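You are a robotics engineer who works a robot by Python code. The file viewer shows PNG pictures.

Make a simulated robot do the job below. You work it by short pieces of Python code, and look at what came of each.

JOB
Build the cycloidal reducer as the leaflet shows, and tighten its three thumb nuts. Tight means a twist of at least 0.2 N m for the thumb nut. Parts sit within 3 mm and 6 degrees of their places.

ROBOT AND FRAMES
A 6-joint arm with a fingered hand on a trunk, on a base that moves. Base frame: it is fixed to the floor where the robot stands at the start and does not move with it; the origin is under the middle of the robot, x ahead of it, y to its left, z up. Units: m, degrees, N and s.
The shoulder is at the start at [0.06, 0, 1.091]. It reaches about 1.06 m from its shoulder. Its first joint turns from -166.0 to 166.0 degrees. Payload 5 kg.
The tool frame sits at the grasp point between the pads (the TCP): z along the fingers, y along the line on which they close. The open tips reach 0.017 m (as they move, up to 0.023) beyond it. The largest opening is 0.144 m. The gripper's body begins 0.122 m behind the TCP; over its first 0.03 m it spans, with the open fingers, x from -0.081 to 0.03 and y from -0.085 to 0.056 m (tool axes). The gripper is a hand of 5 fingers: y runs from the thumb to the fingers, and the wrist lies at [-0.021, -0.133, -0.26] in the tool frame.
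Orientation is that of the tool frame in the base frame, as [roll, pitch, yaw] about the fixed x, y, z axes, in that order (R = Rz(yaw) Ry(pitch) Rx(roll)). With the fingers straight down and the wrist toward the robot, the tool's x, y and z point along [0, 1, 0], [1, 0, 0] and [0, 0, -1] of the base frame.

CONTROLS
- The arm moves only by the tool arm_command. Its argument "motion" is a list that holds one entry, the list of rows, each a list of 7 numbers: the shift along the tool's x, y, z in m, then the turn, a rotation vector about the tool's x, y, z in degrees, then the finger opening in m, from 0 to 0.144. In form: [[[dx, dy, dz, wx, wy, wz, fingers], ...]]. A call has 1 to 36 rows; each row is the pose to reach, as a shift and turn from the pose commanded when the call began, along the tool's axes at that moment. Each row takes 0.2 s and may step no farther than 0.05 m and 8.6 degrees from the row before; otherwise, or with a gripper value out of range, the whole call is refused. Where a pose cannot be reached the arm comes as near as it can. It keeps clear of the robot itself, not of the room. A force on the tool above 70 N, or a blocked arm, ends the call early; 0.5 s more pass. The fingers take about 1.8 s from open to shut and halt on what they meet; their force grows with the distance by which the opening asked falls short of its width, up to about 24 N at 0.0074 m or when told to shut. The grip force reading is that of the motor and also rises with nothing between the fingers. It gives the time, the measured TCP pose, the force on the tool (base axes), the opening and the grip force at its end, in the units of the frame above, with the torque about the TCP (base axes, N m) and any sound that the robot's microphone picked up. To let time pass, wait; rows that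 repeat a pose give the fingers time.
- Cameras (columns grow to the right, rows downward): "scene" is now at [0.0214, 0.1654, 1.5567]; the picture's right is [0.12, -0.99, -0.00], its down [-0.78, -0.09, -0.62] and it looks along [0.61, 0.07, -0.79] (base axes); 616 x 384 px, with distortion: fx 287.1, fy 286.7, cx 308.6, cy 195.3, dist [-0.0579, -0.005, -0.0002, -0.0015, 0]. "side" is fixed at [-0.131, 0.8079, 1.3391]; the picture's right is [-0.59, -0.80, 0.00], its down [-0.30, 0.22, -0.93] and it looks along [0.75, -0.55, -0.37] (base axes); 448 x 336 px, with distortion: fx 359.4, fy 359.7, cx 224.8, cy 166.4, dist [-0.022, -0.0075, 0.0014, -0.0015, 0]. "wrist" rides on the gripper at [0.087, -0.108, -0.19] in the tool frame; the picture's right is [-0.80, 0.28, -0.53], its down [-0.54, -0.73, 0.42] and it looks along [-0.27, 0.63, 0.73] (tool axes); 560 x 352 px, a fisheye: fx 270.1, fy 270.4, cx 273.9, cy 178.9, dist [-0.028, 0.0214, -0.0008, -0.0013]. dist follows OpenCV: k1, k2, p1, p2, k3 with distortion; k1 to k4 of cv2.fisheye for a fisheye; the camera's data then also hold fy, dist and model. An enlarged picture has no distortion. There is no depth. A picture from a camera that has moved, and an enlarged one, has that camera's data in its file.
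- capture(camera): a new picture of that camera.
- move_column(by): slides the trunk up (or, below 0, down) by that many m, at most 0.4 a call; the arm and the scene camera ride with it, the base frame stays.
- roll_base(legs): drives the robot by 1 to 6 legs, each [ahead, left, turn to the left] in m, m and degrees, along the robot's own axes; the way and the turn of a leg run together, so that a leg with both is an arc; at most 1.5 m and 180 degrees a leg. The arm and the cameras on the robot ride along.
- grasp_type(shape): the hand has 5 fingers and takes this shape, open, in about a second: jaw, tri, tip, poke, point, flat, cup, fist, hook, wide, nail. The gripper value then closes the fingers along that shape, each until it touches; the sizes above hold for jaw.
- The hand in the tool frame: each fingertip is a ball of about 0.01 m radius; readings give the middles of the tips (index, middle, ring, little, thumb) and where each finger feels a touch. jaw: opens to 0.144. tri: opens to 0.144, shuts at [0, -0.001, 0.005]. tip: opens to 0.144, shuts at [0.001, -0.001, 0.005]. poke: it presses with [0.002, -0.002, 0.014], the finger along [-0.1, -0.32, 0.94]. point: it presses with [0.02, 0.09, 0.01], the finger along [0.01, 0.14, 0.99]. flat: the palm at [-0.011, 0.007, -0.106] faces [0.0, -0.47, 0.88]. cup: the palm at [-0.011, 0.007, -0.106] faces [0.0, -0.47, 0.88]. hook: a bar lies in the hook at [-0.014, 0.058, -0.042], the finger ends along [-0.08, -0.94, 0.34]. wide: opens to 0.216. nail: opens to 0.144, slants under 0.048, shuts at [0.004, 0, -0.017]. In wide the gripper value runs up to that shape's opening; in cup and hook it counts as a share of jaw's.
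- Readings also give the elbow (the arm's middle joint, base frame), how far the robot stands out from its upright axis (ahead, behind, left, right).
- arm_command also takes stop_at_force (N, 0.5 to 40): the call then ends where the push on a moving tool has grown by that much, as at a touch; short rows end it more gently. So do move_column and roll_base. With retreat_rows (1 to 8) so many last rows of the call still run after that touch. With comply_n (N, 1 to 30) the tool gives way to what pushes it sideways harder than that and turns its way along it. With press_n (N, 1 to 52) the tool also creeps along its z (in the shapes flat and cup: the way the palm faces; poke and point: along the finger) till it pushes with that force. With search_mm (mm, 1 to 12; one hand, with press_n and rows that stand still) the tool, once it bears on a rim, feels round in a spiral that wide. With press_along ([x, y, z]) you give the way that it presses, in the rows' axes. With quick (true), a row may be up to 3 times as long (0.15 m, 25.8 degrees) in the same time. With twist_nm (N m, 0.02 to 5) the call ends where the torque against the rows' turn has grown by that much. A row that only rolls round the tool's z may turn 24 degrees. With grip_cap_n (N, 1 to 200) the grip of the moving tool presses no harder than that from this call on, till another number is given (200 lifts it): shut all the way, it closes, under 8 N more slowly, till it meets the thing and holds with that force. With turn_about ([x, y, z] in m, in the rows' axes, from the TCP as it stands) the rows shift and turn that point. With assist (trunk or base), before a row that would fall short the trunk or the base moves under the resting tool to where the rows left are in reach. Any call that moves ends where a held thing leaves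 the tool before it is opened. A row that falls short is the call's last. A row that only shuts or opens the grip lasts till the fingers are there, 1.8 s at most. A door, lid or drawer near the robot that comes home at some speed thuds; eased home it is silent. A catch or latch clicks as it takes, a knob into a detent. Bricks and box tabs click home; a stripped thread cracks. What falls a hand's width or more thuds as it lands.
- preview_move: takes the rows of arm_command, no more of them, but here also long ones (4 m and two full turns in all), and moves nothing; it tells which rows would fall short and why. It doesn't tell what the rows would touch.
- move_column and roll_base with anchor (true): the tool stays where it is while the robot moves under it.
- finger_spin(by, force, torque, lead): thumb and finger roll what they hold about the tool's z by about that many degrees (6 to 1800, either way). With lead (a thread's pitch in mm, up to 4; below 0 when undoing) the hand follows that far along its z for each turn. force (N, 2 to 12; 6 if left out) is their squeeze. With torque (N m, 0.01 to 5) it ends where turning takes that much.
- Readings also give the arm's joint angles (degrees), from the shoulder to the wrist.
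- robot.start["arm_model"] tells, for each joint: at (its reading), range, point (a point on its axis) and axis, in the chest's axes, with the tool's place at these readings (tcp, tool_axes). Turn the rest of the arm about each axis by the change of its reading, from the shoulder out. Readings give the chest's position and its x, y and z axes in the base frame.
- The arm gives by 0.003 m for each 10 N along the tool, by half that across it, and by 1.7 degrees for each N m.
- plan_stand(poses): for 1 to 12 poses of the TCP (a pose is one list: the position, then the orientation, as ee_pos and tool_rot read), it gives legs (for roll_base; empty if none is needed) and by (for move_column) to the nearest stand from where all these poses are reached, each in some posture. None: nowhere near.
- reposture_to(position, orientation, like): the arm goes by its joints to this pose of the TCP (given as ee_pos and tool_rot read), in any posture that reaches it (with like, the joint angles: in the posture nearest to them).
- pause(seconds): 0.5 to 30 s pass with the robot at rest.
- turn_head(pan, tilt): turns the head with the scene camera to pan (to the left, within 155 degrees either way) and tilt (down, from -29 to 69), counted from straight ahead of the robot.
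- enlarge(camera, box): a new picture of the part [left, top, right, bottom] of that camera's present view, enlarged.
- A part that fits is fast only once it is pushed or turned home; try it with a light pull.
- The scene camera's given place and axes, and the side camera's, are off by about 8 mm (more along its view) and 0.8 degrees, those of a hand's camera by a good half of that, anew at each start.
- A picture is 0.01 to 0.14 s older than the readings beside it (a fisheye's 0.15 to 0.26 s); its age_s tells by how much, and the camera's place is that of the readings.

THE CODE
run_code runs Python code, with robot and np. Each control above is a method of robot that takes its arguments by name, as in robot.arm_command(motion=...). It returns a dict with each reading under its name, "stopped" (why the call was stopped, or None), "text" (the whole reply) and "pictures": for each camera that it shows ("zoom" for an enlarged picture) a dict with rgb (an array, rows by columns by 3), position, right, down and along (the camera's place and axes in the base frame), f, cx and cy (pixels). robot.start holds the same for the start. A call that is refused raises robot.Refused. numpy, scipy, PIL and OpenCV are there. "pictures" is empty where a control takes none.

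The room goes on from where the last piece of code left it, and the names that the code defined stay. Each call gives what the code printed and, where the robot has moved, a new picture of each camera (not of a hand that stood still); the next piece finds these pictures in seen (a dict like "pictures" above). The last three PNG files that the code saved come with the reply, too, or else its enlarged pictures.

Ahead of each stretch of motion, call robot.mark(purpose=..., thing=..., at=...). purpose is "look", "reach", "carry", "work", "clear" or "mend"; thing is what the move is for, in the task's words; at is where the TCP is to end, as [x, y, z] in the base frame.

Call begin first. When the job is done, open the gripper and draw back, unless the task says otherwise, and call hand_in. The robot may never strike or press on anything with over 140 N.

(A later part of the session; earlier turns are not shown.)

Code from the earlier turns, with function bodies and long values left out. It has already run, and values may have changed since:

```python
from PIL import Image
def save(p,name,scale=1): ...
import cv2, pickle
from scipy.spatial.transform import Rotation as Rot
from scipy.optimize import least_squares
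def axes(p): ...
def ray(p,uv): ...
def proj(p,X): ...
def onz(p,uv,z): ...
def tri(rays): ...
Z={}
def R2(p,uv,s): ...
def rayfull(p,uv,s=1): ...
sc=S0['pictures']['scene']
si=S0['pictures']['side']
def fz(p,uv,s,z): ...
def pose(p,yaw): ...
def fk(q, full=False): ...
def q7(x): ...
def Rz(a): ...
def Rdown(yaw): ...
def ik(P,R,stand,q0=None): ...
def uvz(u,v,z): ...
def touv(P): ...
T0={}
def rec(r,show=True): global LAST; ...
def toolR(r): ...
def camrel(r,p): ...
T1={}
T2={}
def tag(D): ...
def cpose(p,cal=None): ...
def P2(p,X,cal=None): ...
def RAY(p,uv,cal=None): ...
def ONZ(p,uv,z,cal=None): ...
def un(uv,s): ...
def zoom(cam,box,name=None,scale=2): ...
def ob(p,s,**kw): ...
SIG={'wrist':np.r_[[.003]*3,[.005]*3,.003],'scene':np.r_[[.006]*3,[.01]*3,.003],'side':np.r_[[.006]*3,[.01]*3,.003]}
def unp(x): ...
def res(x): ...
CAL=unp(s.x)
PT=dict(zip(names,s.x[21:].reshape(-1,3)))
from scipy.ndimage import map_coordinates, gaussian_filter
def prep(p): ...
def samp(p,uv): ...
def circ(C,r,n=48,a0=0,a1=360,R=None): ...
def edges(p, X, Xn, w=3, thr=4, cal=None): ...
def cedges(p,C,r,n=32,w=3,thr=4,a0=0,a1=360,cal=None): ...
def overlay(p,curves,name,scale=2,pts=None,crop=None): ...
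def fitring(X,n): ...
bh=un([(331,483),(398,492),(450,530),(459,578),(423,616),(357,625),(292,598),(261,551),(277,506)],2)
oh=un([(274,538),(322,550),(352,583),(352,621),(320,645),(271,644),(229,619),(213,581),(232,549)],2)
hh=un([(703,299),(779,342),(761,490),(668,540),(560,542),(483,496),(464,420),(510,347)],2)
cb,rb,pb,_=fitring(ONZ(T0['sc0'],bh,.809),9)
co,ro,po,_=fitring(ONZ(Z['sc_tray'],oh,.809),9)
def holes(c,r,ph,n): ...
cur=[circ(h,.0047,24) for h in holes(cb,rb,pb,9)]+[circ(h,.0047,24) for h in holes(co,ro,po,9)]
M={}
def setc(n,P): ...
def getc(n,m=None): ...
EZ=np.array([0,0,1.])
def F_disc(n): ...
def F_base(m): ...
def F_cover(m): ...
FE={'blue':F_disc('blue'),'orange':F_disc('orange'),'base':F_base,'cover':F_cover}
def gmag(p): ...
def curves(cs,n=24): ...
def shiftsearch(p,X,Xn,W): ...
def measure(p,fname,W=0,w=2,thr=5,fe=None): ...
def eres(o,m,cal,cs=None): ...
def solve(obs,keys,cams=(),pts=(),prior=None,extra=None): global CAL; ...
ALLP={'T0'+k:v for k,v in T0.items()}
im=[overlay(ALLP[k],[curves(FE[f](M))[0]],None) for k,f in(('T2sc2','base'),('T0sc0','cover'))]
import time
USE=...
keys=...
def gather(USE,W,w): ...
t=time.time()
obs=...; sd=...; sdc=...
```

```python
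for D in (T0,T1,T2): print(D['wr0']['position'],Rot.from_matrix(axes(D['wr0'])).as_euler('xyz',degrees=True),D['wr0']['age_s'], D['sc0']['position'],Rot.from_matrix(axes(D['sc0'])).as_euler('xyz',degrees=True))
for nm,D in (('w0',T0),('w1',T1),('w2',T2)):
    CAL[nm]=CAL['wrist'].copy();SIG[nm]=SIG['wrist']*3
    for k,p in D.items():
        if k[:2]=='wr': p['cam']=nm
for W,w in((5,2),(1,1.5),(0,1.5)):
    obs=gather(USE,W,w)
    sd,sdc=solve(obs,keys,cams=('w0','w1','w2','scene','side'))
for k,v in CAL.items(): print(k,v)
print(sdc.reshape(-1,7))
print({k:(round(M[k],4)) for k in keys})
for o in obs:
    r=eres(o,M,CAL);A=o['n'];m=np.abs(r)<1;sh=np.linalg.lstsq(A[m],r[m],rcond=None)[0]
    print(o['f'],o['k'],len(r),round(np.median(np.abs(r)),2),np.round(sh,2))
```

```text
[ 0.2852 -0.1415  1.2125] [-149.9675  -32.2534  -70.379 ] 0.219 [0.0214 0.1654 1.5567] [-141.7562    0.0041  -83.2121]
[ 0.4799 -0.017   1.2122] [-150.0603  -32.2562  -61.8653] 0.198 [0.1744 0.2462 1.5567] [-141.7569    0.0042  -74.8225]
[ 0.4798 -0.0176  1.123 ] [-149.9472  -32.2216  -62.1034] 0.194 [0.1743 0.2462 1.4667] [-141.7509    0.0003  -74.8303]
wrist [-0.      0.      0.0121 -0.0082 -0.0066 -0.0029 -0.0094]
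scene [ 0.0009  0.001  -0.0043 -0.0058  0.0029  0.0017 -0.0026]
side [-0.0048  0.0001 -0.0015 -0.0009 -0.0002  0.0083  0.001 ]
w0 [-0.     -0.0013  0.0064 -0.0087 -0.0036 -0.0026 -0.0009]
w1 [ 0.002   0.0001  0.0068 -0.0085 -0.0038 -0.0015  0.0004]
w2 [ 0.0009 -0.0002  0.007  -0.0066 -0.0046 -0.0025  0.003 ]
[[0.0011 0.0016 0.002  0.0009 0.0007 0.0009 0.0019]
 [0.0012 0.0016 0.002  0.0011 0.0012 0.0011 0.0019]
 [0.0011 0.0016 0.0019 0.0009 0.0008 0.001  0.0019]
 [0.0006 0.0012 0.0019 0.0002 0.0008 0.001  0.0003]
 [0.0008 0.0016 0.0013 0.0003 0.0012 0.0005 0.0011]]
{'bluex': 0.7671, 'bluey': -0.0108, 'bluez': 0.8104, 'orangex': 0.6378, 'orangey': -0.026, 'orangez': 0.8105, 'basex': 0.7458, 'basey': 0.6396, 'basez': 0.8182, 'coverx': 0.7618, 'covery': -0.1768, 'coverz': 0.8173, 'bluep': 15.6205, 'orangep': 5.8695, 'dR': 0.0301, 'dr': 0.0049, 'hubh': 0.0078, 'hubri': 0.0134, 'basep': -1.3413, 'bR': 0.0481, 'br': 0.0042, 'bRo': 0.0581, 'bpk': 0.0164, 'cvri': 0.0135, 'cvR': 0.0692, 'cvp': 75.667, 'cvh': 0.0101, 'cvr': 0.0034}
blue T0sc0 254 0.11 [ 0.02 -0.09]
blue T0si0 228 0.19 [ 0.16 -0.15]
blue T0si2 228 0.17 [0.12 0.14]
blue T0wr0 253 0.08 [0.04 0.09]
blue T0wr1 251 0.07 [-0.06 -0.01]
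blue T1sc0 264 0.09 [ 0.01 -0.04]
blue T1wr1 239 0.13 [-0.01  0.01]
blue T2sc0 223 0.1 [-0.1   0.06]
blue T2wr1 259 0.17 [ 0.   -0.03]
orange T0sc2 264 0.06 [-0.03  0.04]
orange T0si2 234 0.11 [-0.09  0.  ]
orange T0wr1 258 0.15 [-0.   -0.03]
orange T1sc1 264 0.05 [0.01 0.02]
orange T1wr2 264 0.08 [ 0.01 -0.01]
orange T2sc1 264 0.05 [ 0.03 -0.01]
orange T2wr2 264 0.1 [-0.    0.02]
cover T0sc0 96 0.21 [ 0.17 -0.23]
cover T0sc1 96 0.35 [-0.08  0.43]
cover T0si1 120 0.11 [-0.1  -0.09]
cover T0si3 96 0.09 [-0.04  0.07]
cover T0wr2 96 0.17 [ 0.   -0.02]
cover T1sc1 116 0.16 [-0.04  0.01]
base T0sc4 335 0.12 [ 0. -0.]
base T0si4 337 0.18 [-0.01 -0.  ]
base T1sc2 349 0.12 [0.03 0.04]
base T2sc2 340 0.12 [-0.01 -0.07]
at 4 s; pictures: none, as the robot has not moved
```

```python
CAL['wrist']=np.array([.001,-.0005,.0067,-.008,-.004,-.0022,0.])
def basis(ax):
    ax=np.array(ax,float);ax/=np.linalg.norm(ax);e1=np.array([1.,0,0])-ax*ax[0];e1/=np.linalg.norm(e1)
    return np.c_[e1,np.cross(ax,e1),ax]
def rim(C,r,n=32,a0=0,a1=360,B=None):
    return circ(C,r,n,a0,a1,B),circ(C,r,n,a0+1,a1+1,B)
def camaz(C,o,B=None):
    d=o-C
    if B is not None: d=B.T@d
    return np.degrees(np.arctan2(d[1],d[0]))
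def near(C,r,o,n=16,half=80,B=None,far=False):
    a=camaz(C,o,B)+(180 if far else 0); return rim(C,r,n,a-half,a+half,B)
def sides(C,r,h0,h1,o,n=8,B=None):
    B=np.eye(3) if B is None else B
    d=B.T@(o-C);a=np.arctan2(d[1],d[0]);b=np.arccos(r/np.hypot(d[0],d[1]));X=[]
    for s in(-1,1):
        X.append(C+np.c_[np.full(n,r*np.cos(a+s*b)),np.full(n,r*np.sin(a+s*b)),np.linspace(h0,h1,n)]@B.T)
    X=np.vstack(X);return X,X+B[:,2]*1e-4
def seg(A,B_,n=8):
    X=np.linspace(A,B_,n);return X,X+(np.array(B_)-A)*.01
def cat(L): return np.vstack([a for a,b in L]),np.vstack([b for a,b in L])
def tiltB(n,m): return basis([m.get(n+'tx',0),m.get(n+'ty',0),1])
G={}
def old(fn): return lambda m,o:cat([rim(c[0],c[1],24 if c[1]<.007 else 48 if c[1]<.03 else 96) for c in fn(m)])
for k in FE: G[k]=old(FE[k])
def segdist(o,X,A,Bp):
    # distance between sight segments o->X and capsule axis A-Bp, and param along sight
    d1=X-o;d2=Bp-A;r=o-A;a=(d1*d1).sum(1);e=d2@d2+1e-12;f=d2@r;c=d1@r;b=d1@d2
    s=np.clip((b*f-c*e)/np.maximum(a*e-b*b,1e-14),0,1);t=np.clip((b*s+f)/e,0,1);s=np.clip((b*t-c)/a,0,1)
    return np.linalg.norm(o+d1*s[:,None]-(A+t[:,None]*d2),axis=1)
def meas(p,g,W=0,w=2,thr=4,occ=(),minfrac=.3):
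    o=cpose(p)[0];X,Xn=G[g](M,o);vis=np.ones(len(X),bool)
    for A,Bp,r in list(occ)+list(p.get('occ',[])): vis&=segdist(o,X,np.array(A),np.array(Bp))>r
    a=P2(p,X);H,Wd=p['rgb'].shape[:2];vis&=(a[:,0]>W+2)&(a[:,0]<Wd-W-3)&(a[:,1]>W+2)&(a[:,1]<H-W-3)
    if vis.mean()<minfrac or vis.sum()<4: return None
    idx=np.where(vis)[0];sh=(0,0)
    if W: sh=shiftsearch(p,X[idx],Xn[idx],W)[1]
    prep(p);q=dict(p);q['cx']=p['cx']+sh[0];q['cy']=p['cy']+sh[1]
    e,n,ok=edges(q,X[idx],Xn[idx],w,thr)
    return dict(p=p,f=g,e=e[ok],n=n[ok],idx=idx[ok],shift=sh)
def gres(o,m,cal):
    X=G[o['f']](m,cpose(o['p'],cal)[0])[0][o['idx']]
    return ((P2(o['p'],X,cal)-o['e'])*o['n']).sum(1)
def gsolve(obs,keys,cams=(),prior=None,camprior=None,extra=None):
    global CAL
    sc_=np.array([1. if k.endswith('p') else .01 if k[-2:] in('tx','ty') else .001 for k in keys]+[.001]*6*len(cams))
    def un_(x):
        x=x*sc_;m=dict(M);m.update(zip(keys,x[:len(keys)]));cal=dict(CAL)
        for i,c in enumerate(cams): cal[c]=np.r_[x[len(keys)+6*i:len(keys)+6*i+6],CAL[c][6]]
        return m,cal
    def f(x):
        m,cal=un_(x)
        r=[gres(o,m,cal)/.4 for o in obs]
        r+=[((cal[c]-CAL['wrist'])[:6]/np.array([.001]*3+[.002]*3)) for c in cams if c[0]=='w']
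        if prior: r.append([(m[k]-v)/s for k,(v,s) in prior.items()])
        if extra: r.append(extra(m,cal))
        return np.concatenate(r)
    x0=np.r_[[M.get(k,0) for k in keys],np.concatenate([CAL[c][:6] for c in cams]) if cams else []]/sc_
    s=least_squares(f,x0,loss='cauchy',max_nfev=40)
    m,cal=un_(s.x);M.update({k:float(v) for k,v in m.items()});CAL=cal
    try: sd=np.sqrt(np.diag(np.linalg.inv(s.jac.T@s.jac)))*sc_
    except Exception: sd=np.zeros(len(x0))
    return dict(zip(keys,sd))
def fit(pairs,keys,sched=((6,2),(0,2),(0,1.5)),cams=(),prior=None,occ=(),verbose=True,thr=4):
    for W,w in sched:
        obs=[o for o in (meas(p,g,W,w,thr,occ) for p,g in pairs) if o is not None and len(o['e'])]
        sd=gsolve(obs,keys,cams,prior)
    if verbose:
        print(' '.join('%s=%.4f(%.4f)'%(k,M[k],sd[k]) for k in keys))
        print('  res',[(o['p']['cam'],o['f'],len(o['e']),round(float(np.median(np.abs(gres(o,M,CAL)))),2)) for o in obs])
    return obs
def crop(p,gs,size=300,margin=1.25,raw=False):
    gs=[gs] if isinstance(gs,str) else gs
    X=np.vstack([G[g](M,cpose(p)[0])[0] for g in gs]);a=P2(p,X);c=(a.max(0)+a.min(0))/2;h=(a.max(0)-a.min(0)).max()/2*margin+4;s=size/(2*h)
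    A=np.array([[s,0,size/2-s*c[0]],[0,s,size/2-s*c[1]]]);im=cv2.warpAffine(p['rgb'],A,(size,size),flags=cv2.INTER_CUBIC)
    if not raw:
        for u in a@A[:,:2].T+A[:,2]: cv2.circle(im,(int(u[0]*16),int(u[1]*16)),14,(0,255,0),-1,cv2.LINE_AA,4)
    return im
def sheet(ims,name,cols=4):
    ims=list(ims)
    while len(ims)%cols and len(ims)>cols: ims.append(np.zeros_like(ims[0]))
    Image.fromarray(np.vstack([np.hstack(ims[i:i+cols]) for i in range(0,len(ims),cols)])).save(name)
def xyz(n): return [n+a for a in 'xyz']
# bearing: z is the top
M.update(bro=.016,brh=.010,brs1=.0135,brs0=.0085,bri=.006)
def G_bear(m,o):
    C=getc('bear',m);B=tiltB('bear',m)
    return cat([near(C,m['bro'],o,20,B=B,far=True),near(C-B[:,2]*m['brh'],m['bro'],o,20,B=B),sides(C,m['bro'],-m['brh']+.001,-.001,o,4,B),rim(C,m['brs1'],40,B=B),rim(C,m['brs0'],32,B=B)])
G['bear']=G_bear
setc('bear',ONZ(T0['sc0'],un((736,353),2),.8125)[0])
# cams: centre of the outer circle at the top; p is the way that the flat faces; e is the bore's offset along p
M.update(cmr=.013,cmh=.016,cbr=.0062,cfl=.004)
def G_cam(n):
    def f(m,o):
        C=getc(n,m);B=tiltB(n,m);a=m[n+'p'];d=B@np.array([np.cos(np.radians(a)),np.sin(np.radians(a)),0]);t=np.cross(B[:,2],d)
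        Cb=C+d*m[n+'e']+t*m.get(n+'s',0);h=np.sqrt(m['cbr']**2-m['cfl']**2)*.85
        return cat([rim(C,m['cmr'],48,B=B),near(C-B[:,2]*m['cmh'],m['cmr'],o,20,B=B),sides(C,m['cmr'],-m['cmh']+.001,-.001,o,6,B),rim(Cb,m['cbr'],24,a+58,a+302,B),seg(Cb+d*m['cfl']-t*h,Cb+d*m['cfl']+t*h,12)])
    return f
G['steel']=G_cam('steel');G['brass']=G_cam('brass')
setc('steel',ONZ(T0['sc0'],un((225,308),2),.8185)[0]);setc('brass',ONZ(T0['sc0'],un((1086,333),2),.8185)[0])
M.update(steelp=190.,steele=.001,brassp=160.,brasse=-.002)
L=[(T0['sc0'],'bear'),(T2['sc0'],'bear'),(T0['wr2'],'bear'),(T0['si0'],'bear')]
fit(L,xyz('bear')+['bro','brh','brs1','brs0'])
LS=[(p,'steel') for p in(T0['sc0'],T2['sc0'],T1['wr0'],T2['wr0'])];LB=[(p,'brass') for p in(T0['sc0'],T0['sc1'],T0['wr2'],T0['si1'])]
sheet([crop(p,g) for p,g in L+LS+LB],'a.png')
```

```text
bearx=0.8682(0.0001) beary=-0.1319(0.0000) bearz=0.8120(0.0001) bro=0.0160(0.0000) brh=0.0095(0.0001) brs1=0.0137(0.0000) brs0=0.0083(0.0000)
  res [('scene', 'bear', 120, 0.16), ('scene', 'bear', 120, 0.27), ('w0', 'bear', 118, 0.21), ('side', 'bear', 113, 0.22)]
at 4 s; pictures: a.png
```

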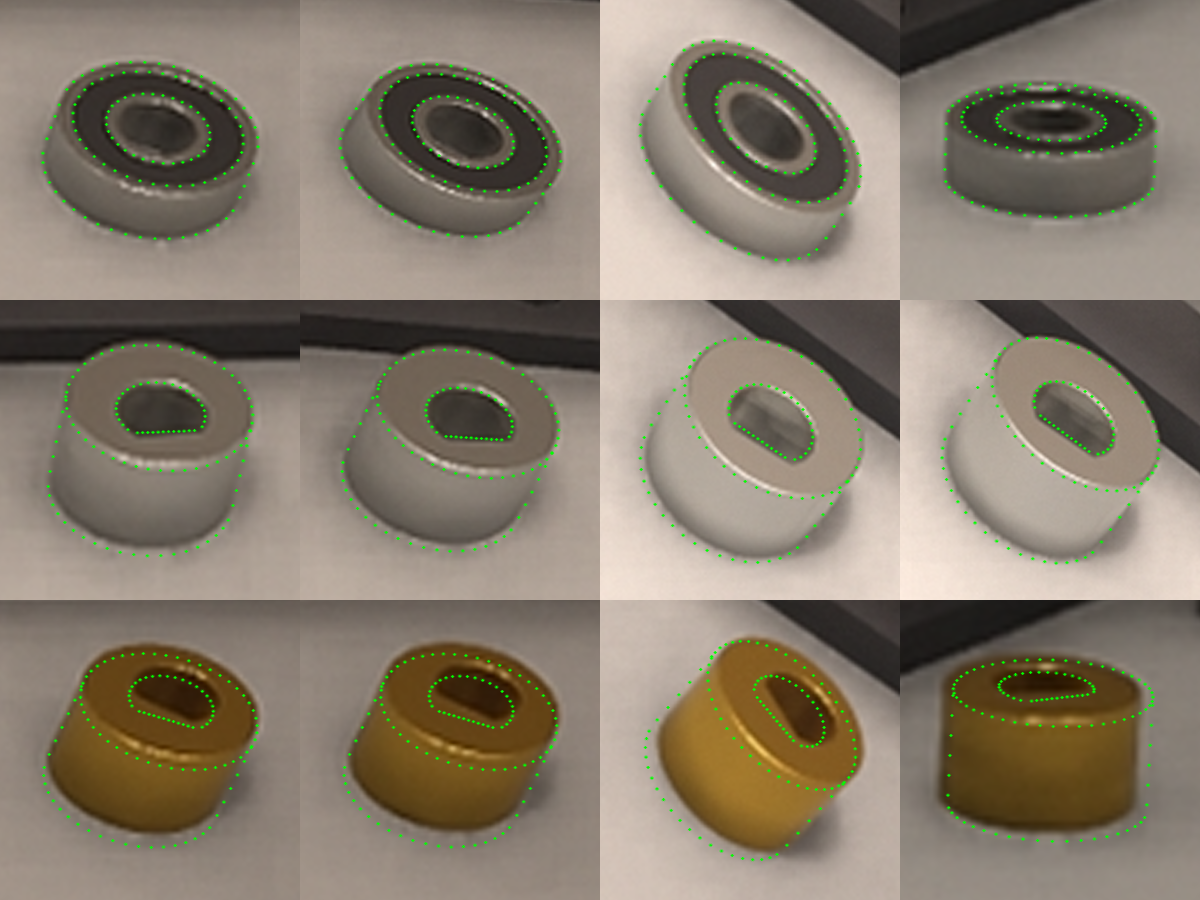

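```python
M['brassx']+=.002;M['brassy']+=.0005
fit(LS+LB,xyz('steel')+xyz('brass')+['cmr','cmh','cbr','cfl','steelp','brassp','steele','brasse'],sched=((5,2),(1,2),(0,2),(0,1.5)))
M.update(nr=.0135,nh=.012,nhr=.003)
def G_nut(n):
    def f(m,o):
        C=getc(n,m);B=tiltB(n,m)
        return cat([near(C,m['nr'],o,20,B=B,far=True),near(C-B[:,2]*m['nh'],m['nr'],o,20,B=B),sides(C,m['nr'],-m['nh']+.001,-.001,o,5,B),rim(C,m['nhr'],16,B=B)])
    return f
for n,uv in (('nut1',(506,611)),('nut2',(786,629)),('nut3',(870,196))):
    G[n]=G_nut(n);setc(n,ONZ(Z['sc_tray'],un(uv,2),.8165)[0])
LN=[(T0['sc2'],'nut1'),(T2['sc1'],'nut1'),(T2['wr3'],'nut1'),(T0['si3'],'nut1'),(T0['sc3'],'nut2'),(T0['si3'],'nut2'),(T0['wr4'],'nut2'),(T0['sc1'],'nut3'),(T0['si1'],'nut3'),(T0['wr3'],'nut3')]
fit(LN,xyz('nut1')+xyz('nut2')+xyz('nut3')+['nr','nh','nhr'],sched=((5,3),(1,2),(0,2)))
sheet([crop(p,g) for p,g in LS+LB+LN],'a.png',5)
print(T0['sc1']['rgb'].shape)
Zf=zoom('side',[285,135,335,172],'b.png',2.5)
Zs=zoom('scene',[215,128,260,170],'c.png',2.5)
```

```text
code17:97: RuntimeWarning: invalid value encountered in sqrt
  Cb=C+d*m[n+'e']+t*m.get(n+'s',0);h=np.sqrt(m['cbr']**2-m['cfl']**2)*.85
steelx=0.8641(0.0001) steely=0.0303(0.0000) steelz=0.8185(0.0001) brassx=0.8864(0.0001) brassy=-0.2423(0.0000) brassz=0.8182(0.0001) cmr=0.0129(0.0000) cmh=0.0158(0.0001) cbr=0.0062(0.0000) cfl=0.0042(0.0001) steelp=192.5386(0.7445) brassp=145.7637(1.3653) steele=0.0023(0.0001) brasse=-0.0017(0.0001)
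  res [('scene', 'steel', 116, 0.23), ('scene', 'steel', 112, 0.25), ('w1', 'steel', 114, 0.41), ('w2', 'steel', 111, 0.37), ('scene', 'brass', 115, 0.22), ('scene', 'brass', 115, 0.25), ('w0', 'brass', 113, 0.2), ('side', 'brass', 115, 0.23)]
nut1x=0.6333(0.0001) nut1y=-0.1166(0.0001) nut1z=0.8162(0.0001) nut2x=0.6373(0.0001) nut2y=-0.2318(0.0001) nut2z=0.8165(0.0001) nut3x=0.9189(0.0001) nut3y=-0.3230(0.0001) nut3z=0.8163(0.0001) nr=0.0128(0.0000) nh=0.0131(0.0001) nhr=0.0033(0.0000)
  res [('scene', 'nut1', 64, 0.24), ('scene', 'nut1', 62, 0.27), ('w2', 'nut1', 50, 0.64), ('side', 'nut1', 66, 0.29), ('scene', 'nut2', 66, 0.33), ('side', 'nut2', 66, 0.33), ('w0', 'nut2', 59, 0.41), ('scene', 'nut3', 64, 0.2), ('side', 'nut3', 66, 0.16), ('w0', 'nut3', 59, 0.3)]
(385, 616, 3)
at 4 s; pictures: a.png, b.png, c.png
```

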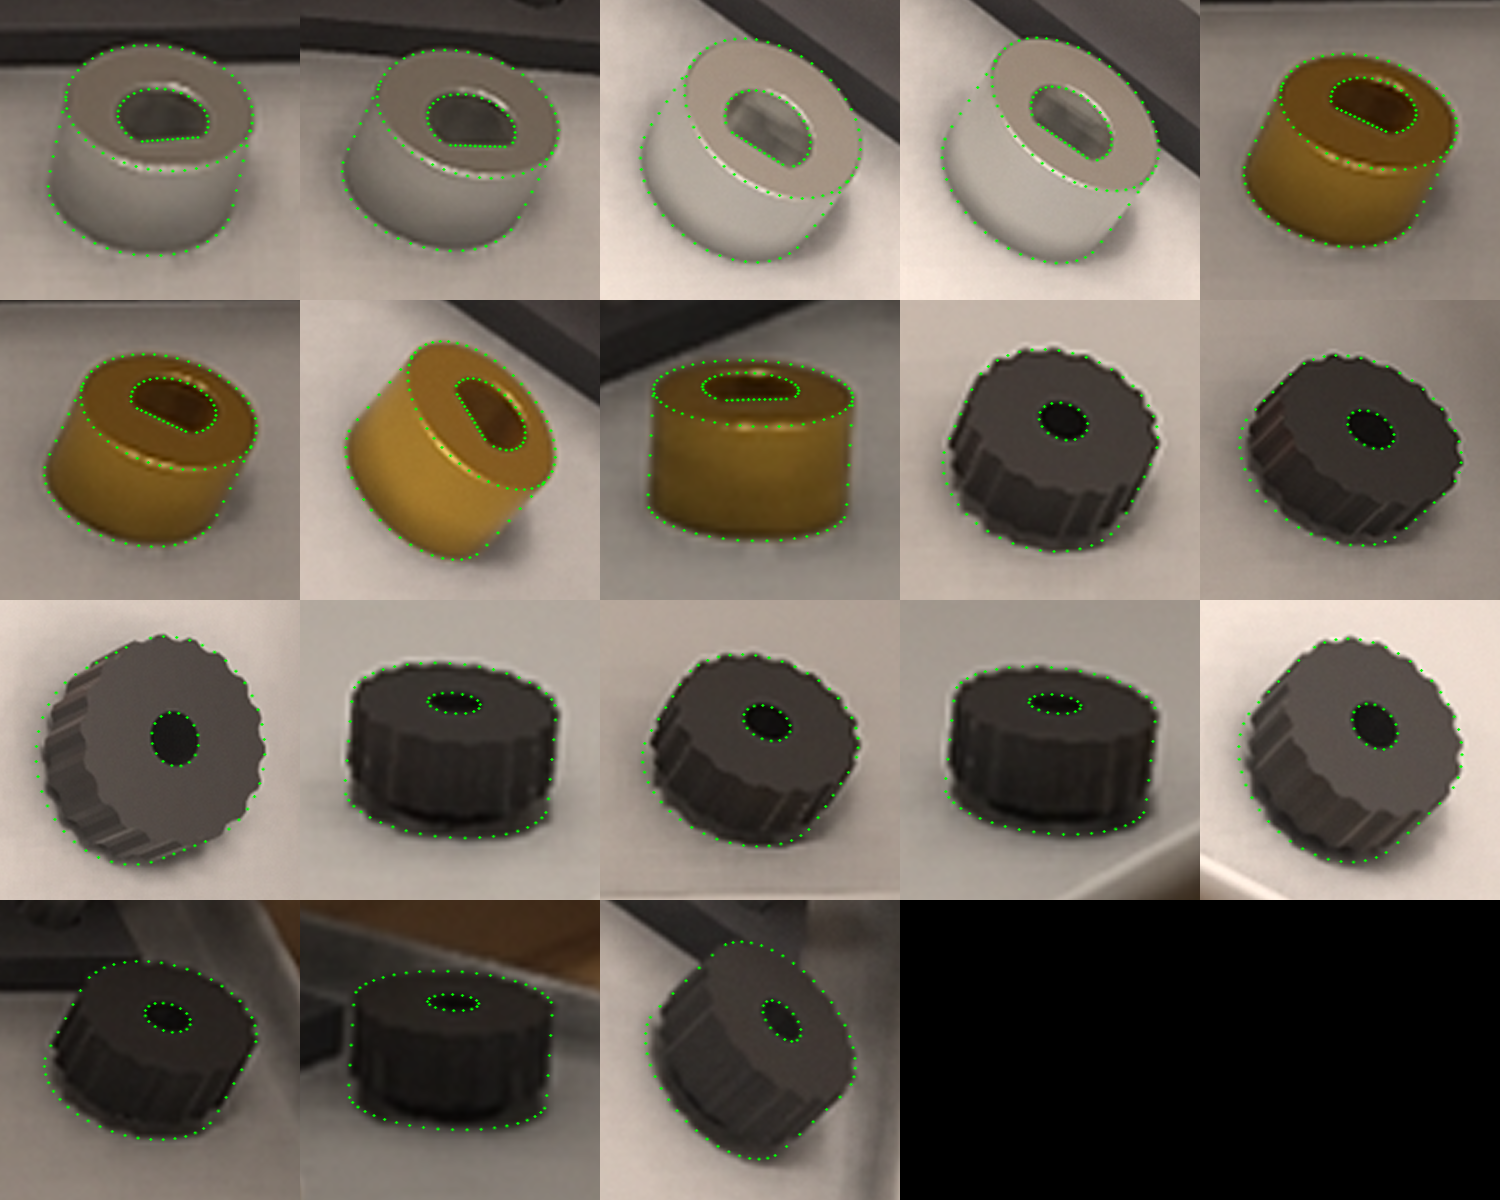

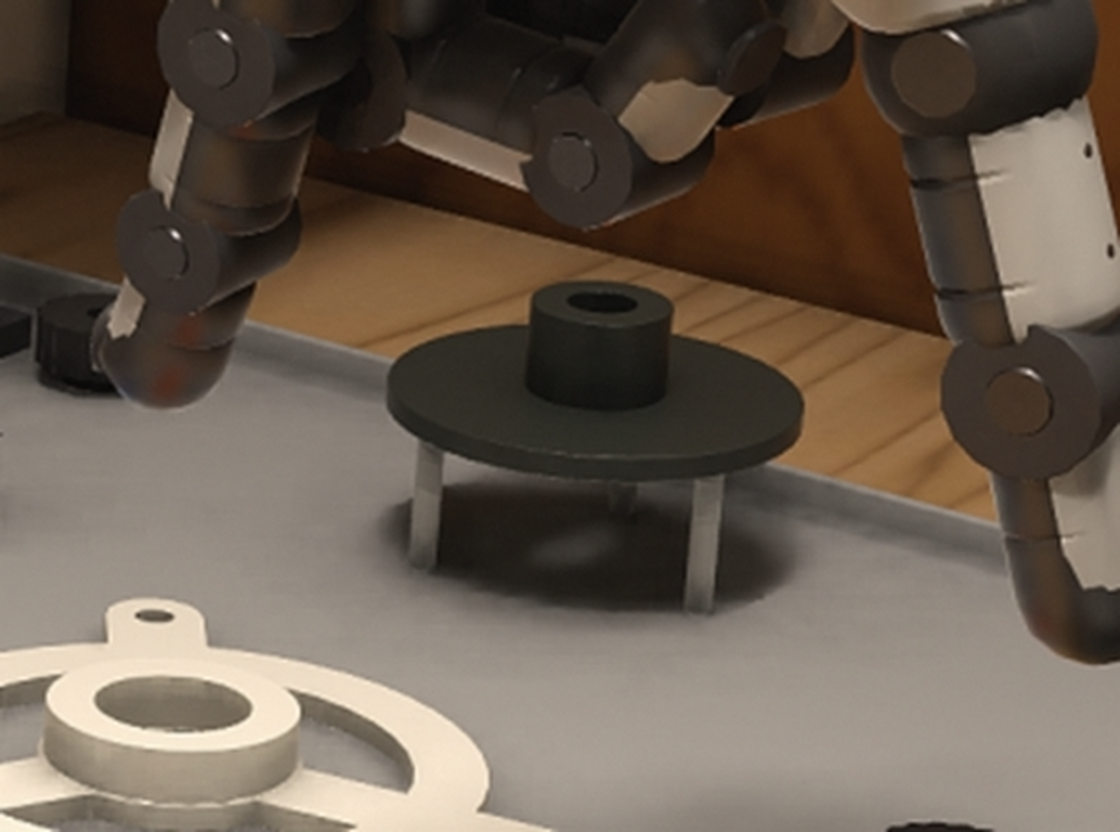

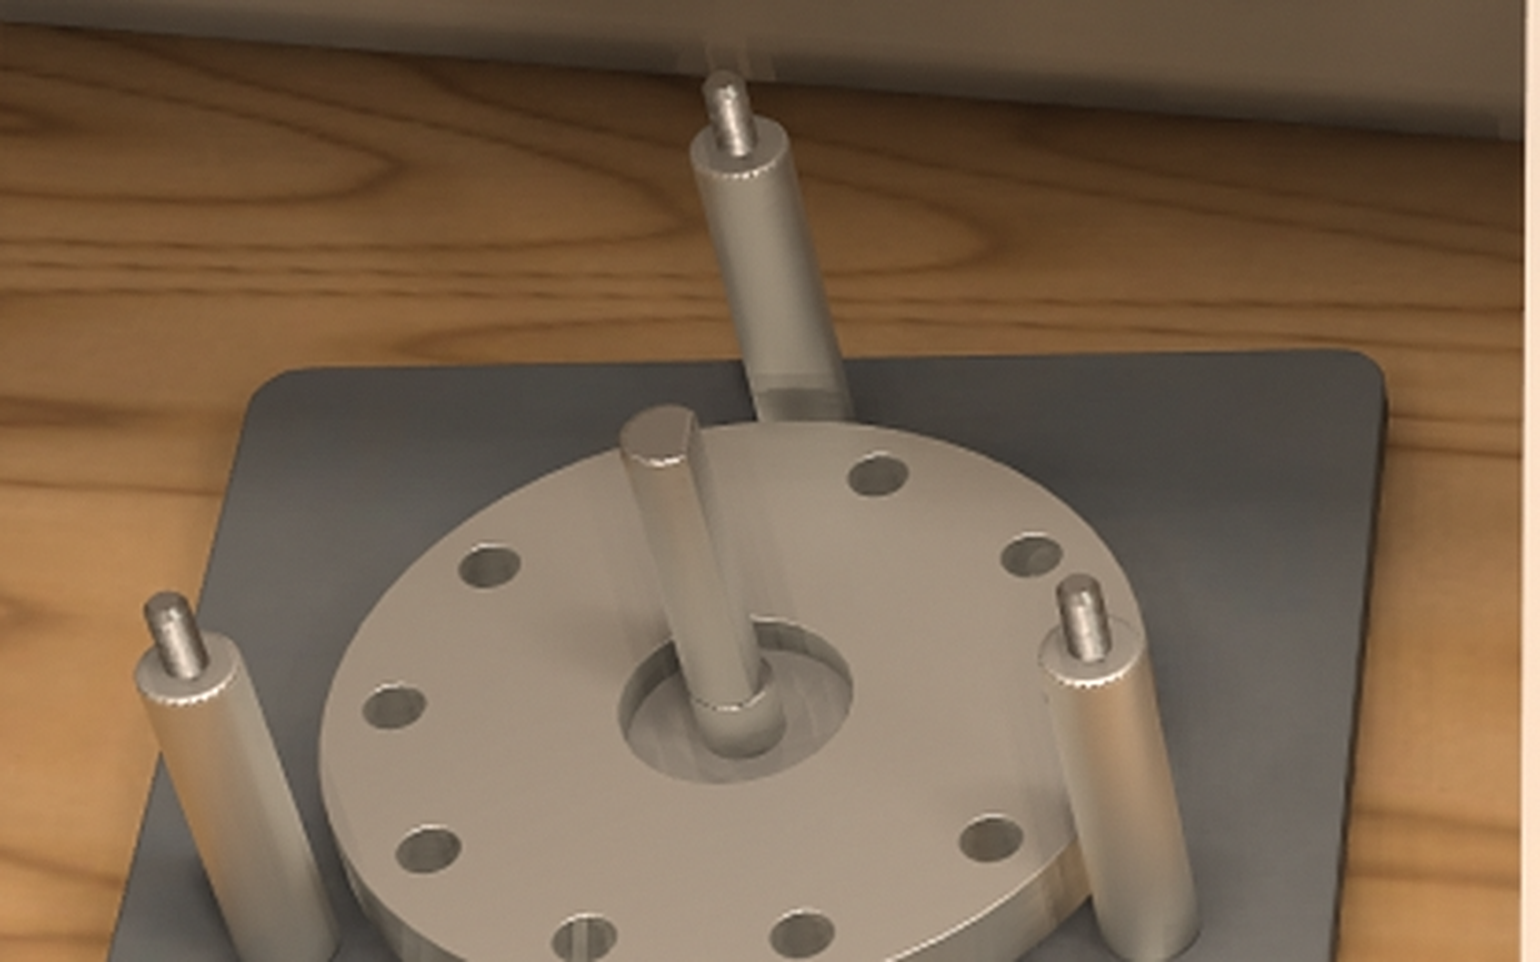

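```python
def dirv(a): return np.array([np.cos(np.radians(a)),np.sin(np.radians(a)),0])
M.update(shh=.050,shr=.006,shfl=.004,shp=268.7,poR=.069,poh=.042,por=.008,sth=.012,str=.003,pop=16.7,pld=.012)
def postC(i,m=None):
    m=m or M; return getc('base',m)+dirv(m['pop']+120*i)*m['poR']+EZ*m['poh']
def G_shaft(m,o):
    C=getc('base',m)+EZ*m['shh'];a=m['shp'];d=dirv(a);t=np.cross(EZ,d);h=.0036
    return cat([rim(C,m['shr'],24,a+55,a+305),seg(C+d*m['shfl']-t*h,C+d*m['shfl']+t*h,10)])
def G_posts(m,o):
    L=[]
    for i in range(3):
        C=postC(i,m);L+=[sides(C,m['por'],-.03,-.002,o,8),near(C,m['por'],o,12),sides(C,m['str'],.002,m['sth']-.002,o,4),near(C+EZ*m['sth'],m['str']-.0004,o,5,50,far=True)]
    return cat(L)
G['shaft']=G_shaft;G['posts']=G_posts
BP=[T0['sc4'],T0['si4'],T1['sc2'],T2['sc2']]
fit([(p,'shaft') for p in BP],['shh','shr','shp','shfl'],sched=((4,2),(0,2),(0,1.5)))
fit([(p,'posts') for p in BP],['poR','poh','por','sth','str','pop'],sched=((4,3),(0,2),(0,1.5)))
# flange: centre of the hub's top
M.update(fhr=.013,fhi=.0063,fhh=.016,fR=.038,ft=.005,fl=.024,flr=.0028,flR=.03,flp=0.)
setc('fl',tri([(lambda od:(od[0],od[1][0]))(RAY(p,uv)) for p,uv in((T0['sc1'],un((824,482),2)),(Zf,un((602,301),2.5)))])[0]);print(getc('fl'))
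feet=np.vstack([ONZ(Zf,un([(424,566),(698,609)],2.5),.8025)]);print(feet,np.degrees(np.arctan2(*(feet-getc('fl'))[:,1::-1].T)),np.linalg.norm((feet-getc('fl'))[:,:2],axis=1))
M['flp']=float(np.degrees(np.arctan2(*(feet-getc('fl'))[1,1::-1])))
def G_fl(m,o):
    C=getc('fl',m);B=tiltB('fl',m);z=B[:,2];C1=C-z*m['fhh'];C2=C1-z*m['ft']
    return cat([rim(C,m['fhi'],24,B=B),near(C,m['fhr'],o,16,B=B),sides(C,m['fhr'],-.013,-.002,o,5,B),near(C1,m['fR'],o,40,85,B=B,far=True),near(C2,m['fR'],o,40,85,B=B)])
def G_legs(m,o):
    C=getc('fl',m);B=tiltB('fl',m);z=B[:,2];C2=C-z*(m['fhh']+m['ft']+m['fl']);L=[]
    for i in range(3):
        F=C2+B@dirv(m['flp']+120*i)*m['flR'];L+=[sides(F,m['flr'],.001,m['fl']*.7,o,8,B),near(F,m['flr'],o,4,50,B=B)]
    X,Xn=cat(L)
    return X,Xn
G['fl']=G_fl;G['legs']=G_legs
LF=[(T0['sc1'],'fl'),(Zf,'fl'),(T0['si1'],'fl'),(T0['sc3'],'fl')]
fit(LF,xyz('fl')+['fhr','fhi','fhh','fR','ft'],sched=((3,4),(0,3),(0,1.5)))
fit([(Zf,'legs'),(T0['sc1'],'legs')],['fl','flr','flp','flR'],sched=((2,2),(0,1.5)))
sheet([crop(p,'shaft') for p in BP]+[crop(p,['fl','legs']) for p,g in LF],'a.png')
sheet([crop(p,'posts',600,1.05) for p in BP],'b.png',2)
```

```text
shh=0.0504(0.0001) shr=0.0058(0.0001) shp=285.0629(1.4022) shfl=0.0038(0.0001)
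  res [('scene', 'shaft', 34, 0.31), ('side', 'shaft', 33, 0.24), ('scene', 'shaft', 28, 0.35), ('scene', 'shaft', 33, 0.33)]
poR=0.0691(0.0000) poh=0.0420(0.0000) por=0.0070(0.0000) sth=0.0116(0.0001) str=0.0030(0.0000) pop=16.6451(0.0174)
  res [('scene', 'posts', 116, 0.15), ('side', 'posts', 107, 0.19), ('scene', 'posts', 112, 0.17), ('scene', 'posts', 112, 0.14)]
[ 0.79   -0.3179  0.8547]
[[ 0.8066 -0.2936  0.8025]
 [ 0.7602 -0.3165  0.8025]] [ 55.708  177.3251] [0.0294 0.0298]
flx=0.7901(0.0001) fly=-0.3181(0.0001) flz=0.8542(0.0001) fhr=0.0128(0.0001) fhi=0.0063(0.0000) fhh=0.0170(0.0001) fR=0.0379(0.0000) ft=0.0045(0.0001)
  res [('scene', 'fl', 119, 0.21), ('side', 'fl', 127, 0.22), ('side', 'fl', 126, 0.12), ('scene', 'fl', 124, 0.11)]
fl=0.0255(0.0001) flr=0.0025(0.0000) flp=175.9821(0.1757) flR=0.0300(0.0001)
  res [('side', 'legs', 40, 0.22), ('scene', 'legs', 29, 0.43)]
at 4 s; pictures: a.png, b.png
```

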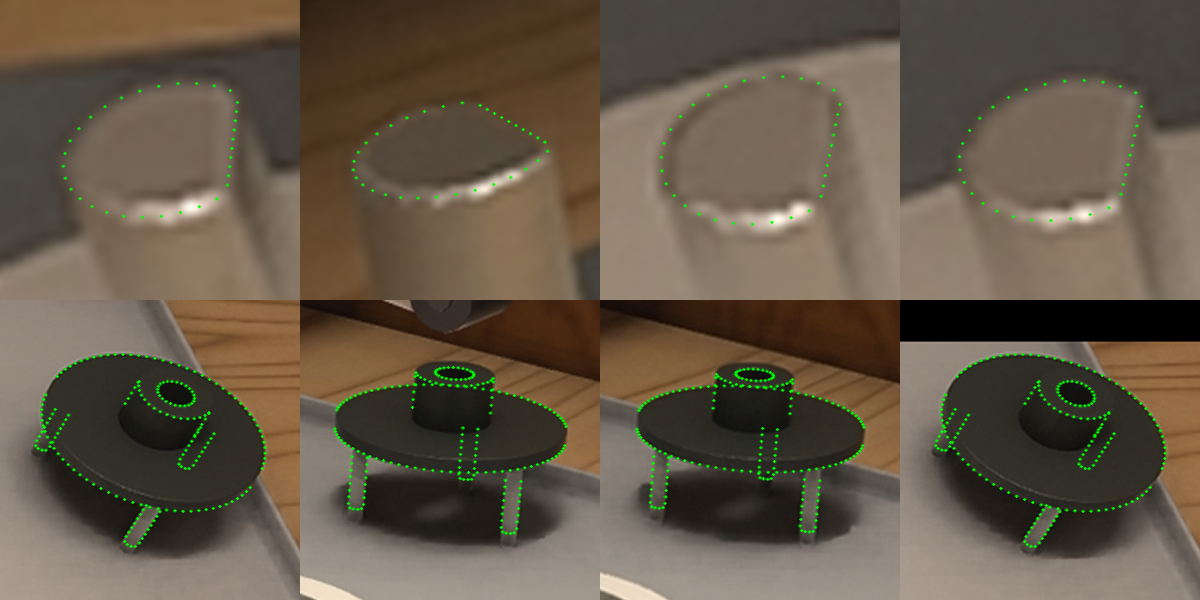

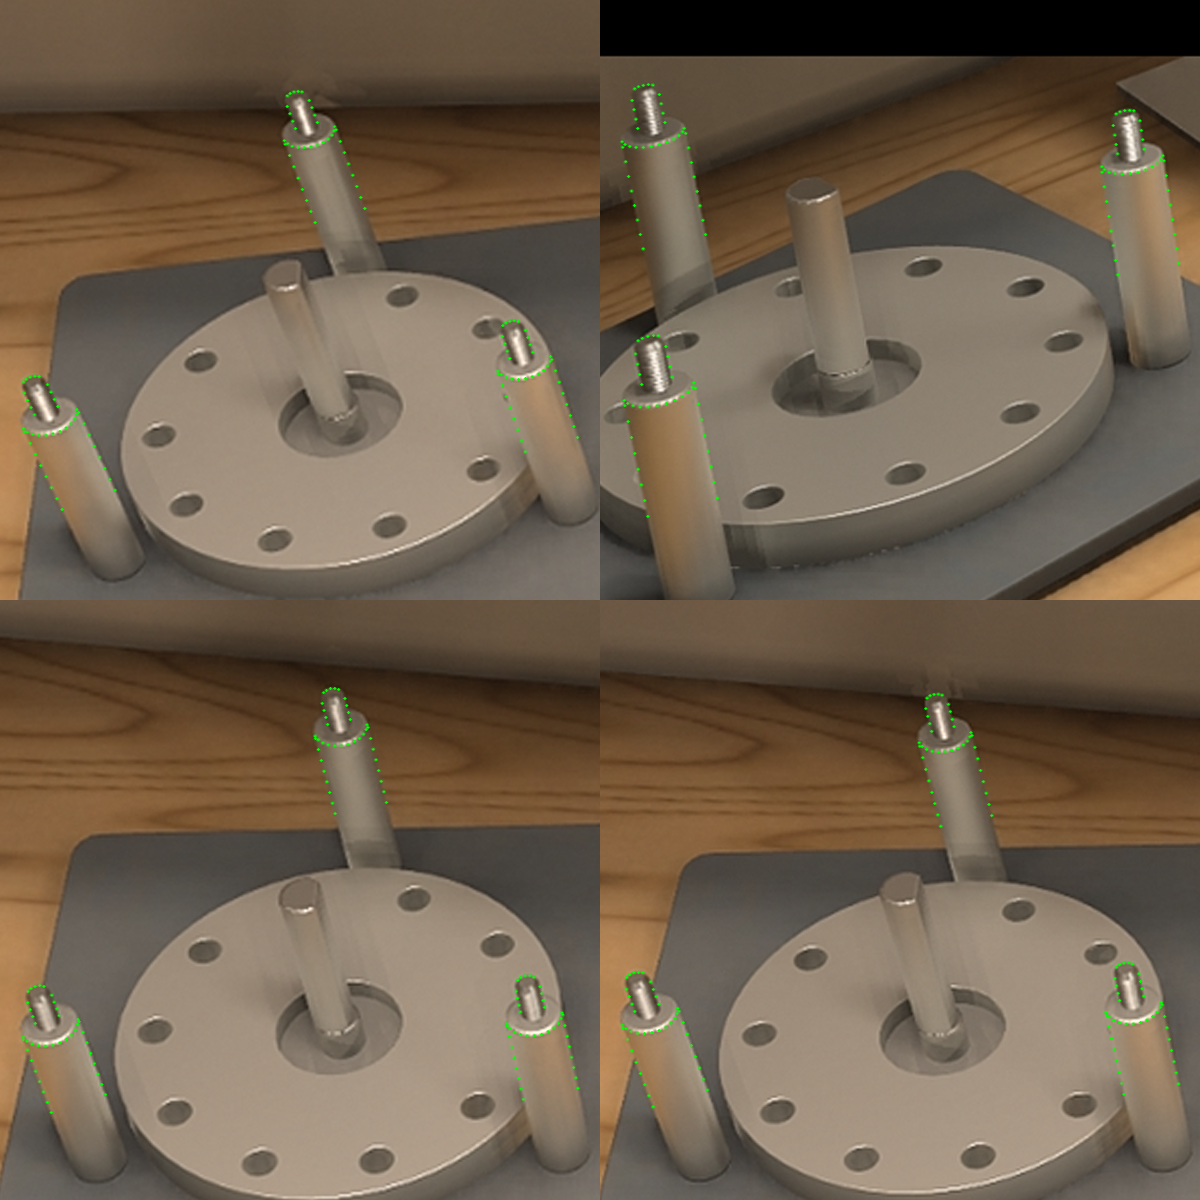

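```python
M.update(shp=286.65,shr=.006,shfl=.004,fl=.030,flr=.0025,flR=.030,pr=.004,pl=.050)
def G_pin(n,h0=-.036,h1=-.002,bottom=False):
    def f(m,o):
        C=getc(n,m);B=tiltB(n,m);L=[sides(C,m['pr'],h0,h1,o,16,B),near(C,m['pr']-.0009,o,8,60,B=B,far=True)]
        return cat(L)
    return f
tops=un([(151,141),(282,139),(413,137),(543,135),(674,133),(804,131),(935,129),(1065,127),(1195,125)],2)
X=np.vstack([ONZ(T0['sc0'],tops,.8535),ONZ(T0['sc1'],un((699,138),2),.8535)])
LP=[]
for i in range(10):
    n='pin%d'%(i+1);setc(n,X[i]);G[n]=G_pin(n)
    ps=[T0['sc0'] if i<8 else T0['sc1']]+([T2['sc0']] if i<7 else [T2['sc3']])+([T0['si0'] if i<6 else T0['si1']] if i>1 else [])+([T2['wr0'],T1['wr0'],T0['wr0']] if i<3 else [T0['wr2'] if i<7 else T0['wr3']])
    L=[(p,n) for p in ps];LP+=L[:1]+L[-1:]
    fit(L,xyz(n)+[n+'tx',n+'ty','pr'],sched=((3,2),(0,2),(0,1.5)))
sheet([crop(p,g,200) for p,g in LP],'a.png',7)
def tri2(L):
    rs=[]
    for p,uv,s in L:
        p=dict(p);o,d=rayfull(p,uv,s);R=axes(p);c=CAL[p['cam']]
        rs.append((o+R@c[:3],R@Rot.from_rotvec(c[3:6]).as_matrix()@R.T@d))
    return tri(rs)
sc['cam']='scene';si['cam']='side';LEAF={}
for k,(a,b) in {'TL':((569,203),(298,398)),'TR':((889,196),(633,324)),'BL':((591,424),(414,707)),'BR':((883,419),(725,565)),'corner':((1203,318),(866,423))}.items():
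    X,e=tri2([(sc,a,2.5),(si,b,3)]);LEAF[k]=X;print(k,X,touv(X),np.round(e,4))
print(touv(ONZ(T2['sc2'],un([(10,72),(1040,150),(1051,747)],2),.80)[0]),touv(ONZ(T2['sc2'],un([(1040,150)],2),.80)[0]),touv(ONZ(T2['sc2'],un([(1051,750)],2),.80)[0]))
print(touv(ONZ(T2['sc0'],un([(100,99)],2),.80)[0]),touv(ONZ(T2['sc0'],un([(1220,184)],2),.80)[0]))
for n in ['bear','steel','brass','blue','orange','cover','fl','nut1','nut2','nut3','base']+['pin%d'%i for i in range(1,11)]: print(n,getc(n),touv(getc(n)))
```

```text
pin1x=0.8976(0.0002) pin1y=0.0594(0.0000) pin1z=0.8554(0.0002) pin1tx=-0.0062(0.0093) pin1ty=0.0012(0.0022) pr=0.0040(0.0000)
  res [('scene', 'pin1', 37, 0.13), ('scene', 'pin1', 40, 0.1), ('w2', 'pin1', 35, 0.39), ('w1', 'pin1', 38, 0.34), ('w0', 'pin1', 26, 0.07)]
pin2x=0.9033(0.0002) pin2y=0.0179(0.0000) pin2z=0.8556(0.0002) pin2tx=-0.0039(0.0107) pin2ty=0.0013(0.0024) pr=0.0040(0.0000)
  res [('scene', 'pin2', 37, 0.11), ('scene', 'pin2', 36, 0.11), ('w2', 'pin2', 29, 0.55), ('w1', 'pin2', 35, 0.35), ('w0', 'pin2', 25, 0.14)]
pin3x=0.9091(0.0002) pin3y=-0.0235(0.0001) pin3z=0.8555(0.0001) pin3tx=-0.0026(0.0079) pin3ty=0.0030(0.0024) pr=0.0040(0.0000)
  res [('scene', 'pin3', 39, 0.12), ('scene', 'pin3', 38, 0.18), ('side', 'pin3', 33, 0.08), ('w2', 'pin3', 27, 0.72), ('w1', 'pin3', 32, 0.28), ('w0', 'pin3', 28, 0.14)]
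pin4x=0.9150(0.0002) pin4y=-0.0651(0.0001) pin4z=0.8518(0.0002) pin4tx=-0.0089(0.0087) pin4ty=0.0038(0.0032) pr=0.0040(0.0000)
  res [('scene', 'pin4', 37, 0.11), ('scene', 'pin4', 36, 0.14), ('side', 'pin4', 33, 0.18), ('w0', 'pin4', 28, 0.2)]
pin5x=0.9210(0.0002) pin5y=-0.1066(0.0001) pin5z=0.8536(0.0002) pin5tx=-0.0057(0.0092) pin5ty=0.0019(0.0035) pr=0.0040(0.0000)
  res [('scene', 'pin5', 31, 0.1), ('scene', 'pin5', 31, 0.2), ('side', 'pin5', 38, 0.18), ('w0', 'pin5', 26, 0.09)]
pin6x=0.9267(0.0002) pin6y=-0.1480(0.0001) pin6z=0.8519(0.0002) pin6tx=-0.0062(0.0097) pin6ty=0.0028(0.0040) pr=0.0040(0.0000)
  res [('scene', 'pin6', 39, 0.22), ('scene', 'pin6', 37, 0.24), ('side', 'pin6', 35, 0.16), ('w0', 'pin6', 34, 0.13)]
pin7x=0.9325(0.0003) pin7y=-0.1895(0.0001) pin7z=0.8519(0.0002) pin7tx=0.0025(0.0132) pin7ty=0.0005(0.0052) pr=0.0040(0.0000)
  res [('scene', 'pin7', 38, 0.26), ('scene', 'pin7', 37, 0.15), ('w0', 'pin7', 33, 0.17)]
pin8x=0.9385(0.0003) pin8y=-0.2310(0.0001) pin8z=0.8555(0.0002) pin8tx=0.0084(0.0134) pin8ty=-0.0023(0.0059) pr=0.0040(0.0000)
  res [('scene', 'pin8', 36, 0.25), ('scene', 'pin8', 38, 0.11), ('w0', 'pin8', 27, 0.06)]
pin9x=0.9444(0.0002) pin9y=-0.2725(0.0001) pin9z=0.8521(0.0001) pin9tx=0.0086(0.0114) pin9ty=-0.0026(0.0058) pr=0.0040(0.0000)
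  res [('scene', 'pin9', 37, 0.1), ('scene', 'pin9', 35, 0.18), ('side', 'pin9', 34, 0.12), ('w0', 'pin9', 32, 0.12)]
pin10x=0.9500(0.0002) pin10y=-0.3139(0.0001) pin10z=0.8523(0.0001) pin10tx=-0.0101(0.0112) pin10ty=0.0069(0.0061) pr=0.0040(0.0000)
  res [('scene', 'pin10', 36, 0.08), ('scene', 'pin10', 34, 0.11), ('side', 'pin10', 37, 0.19), ('w0', 'pin10', 35, 0.14)]
TL [0.8396 0.524  1.0637] [0.9061 0.3981 1.0637] [0.0009 0.0009]
TR [0.8982 0.1121 1.0658] [ 0.905  -0.0179  1.0658] [0.0003 0.0003]
BL [0.691  0.5041 0.8031] [0.7561 0.3997 0.8031] [0.0001 0.0001]
BR [0.7539 0.0866 0.8011] [ 0.7585 -0.0224  0.8011] [0.0016 0.0016]
corner [ 1.0618 -0.462   0.794 ] [ 0.9846 -0.6096  0.794 ] [0.0036 0.0036]
[0.982  0.7658 0.8   ] [0.9837 0.4489 0.8   ] [0.7548 0.3993 0.8   ]
[ 0.9827 -0.0818  0.8   ] [ 0.9843 -0.402   0.8   ]
bear [ 0.8682 -0.1319  0.812 ] [ 0.8403 -0.2551  0.812 ]
steel [0.8641 0.0303 0.8185] [ 0.8595 -0.094   0.8185]
brass [ 0.8864 -0.2423  0.8182] [ 0.8425 -0.367   0.8182]
blue [ 0.7671 -0.0108  0.8104] [ 0.7576 -0.1207  0.8104]
orange [ 0.6378 -0.026   0.8105] [ 0.6275 -0.1173  0.8105]
cover [ 0.7618 -0.1768  0.8173] [ 0.7286 -0.2843  0.8173]
fl [ 0.7901 -0.3181  0.8542] [ 0.7363 -0.4282  0.8542]
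nut1 [ 0.6333 -0.1166  0.8162] [ 0.61   -0.2063  0.8162]
nut2 [ 0.6373 -0.2318  0.8165] [ 0.5974 -0.3209  0.8165]
nut3 [ 0.9189 -0.323   0.8163] [ 0.863  -0.4515  0.8163]
base [0.7458 0.6396 0.8182] [0.8299 0.5259 0.8182]
pin1 [0.8976 0.0594 0.8554] [ 0.8968 -0.07    0.8554]
pin2 [0.9033 0.0179 0.8556] [ 0.8965 -0.1119  0.8556]
pin3 [ 0.9091 -0.0235  0.8555] [ 0.8963 -0.1537  0.8555]
pin4 [ 0.915  -0.0651  0.8518] [ 0.8962 -0.1957  0.8518]
pin5 [ 0.921  -0.1066  0.8536] [ 0.8961 -0.2376  0.8536]
pin6 [ 0.9267 -0.148   0.8519] [ 0.8959 -0.2795  0.8519]
pin7 [ 0.9325 -0.1895  0.8519] [ 0.8957 -0.3214  0.8519]
pin8 [ 0.9385 -0.231   0.8555] [ 0.8957 -0.3633  0.8555]
pin9 [ 0.9444 -0.2725  0.8521] [ 0.8955 -0.4052  0.8521]
pin10 [ 0.95   -0.3139  0.8523] [ 0.8951 -0.447   0.8523]
at 4 s; pictures: a.png
```

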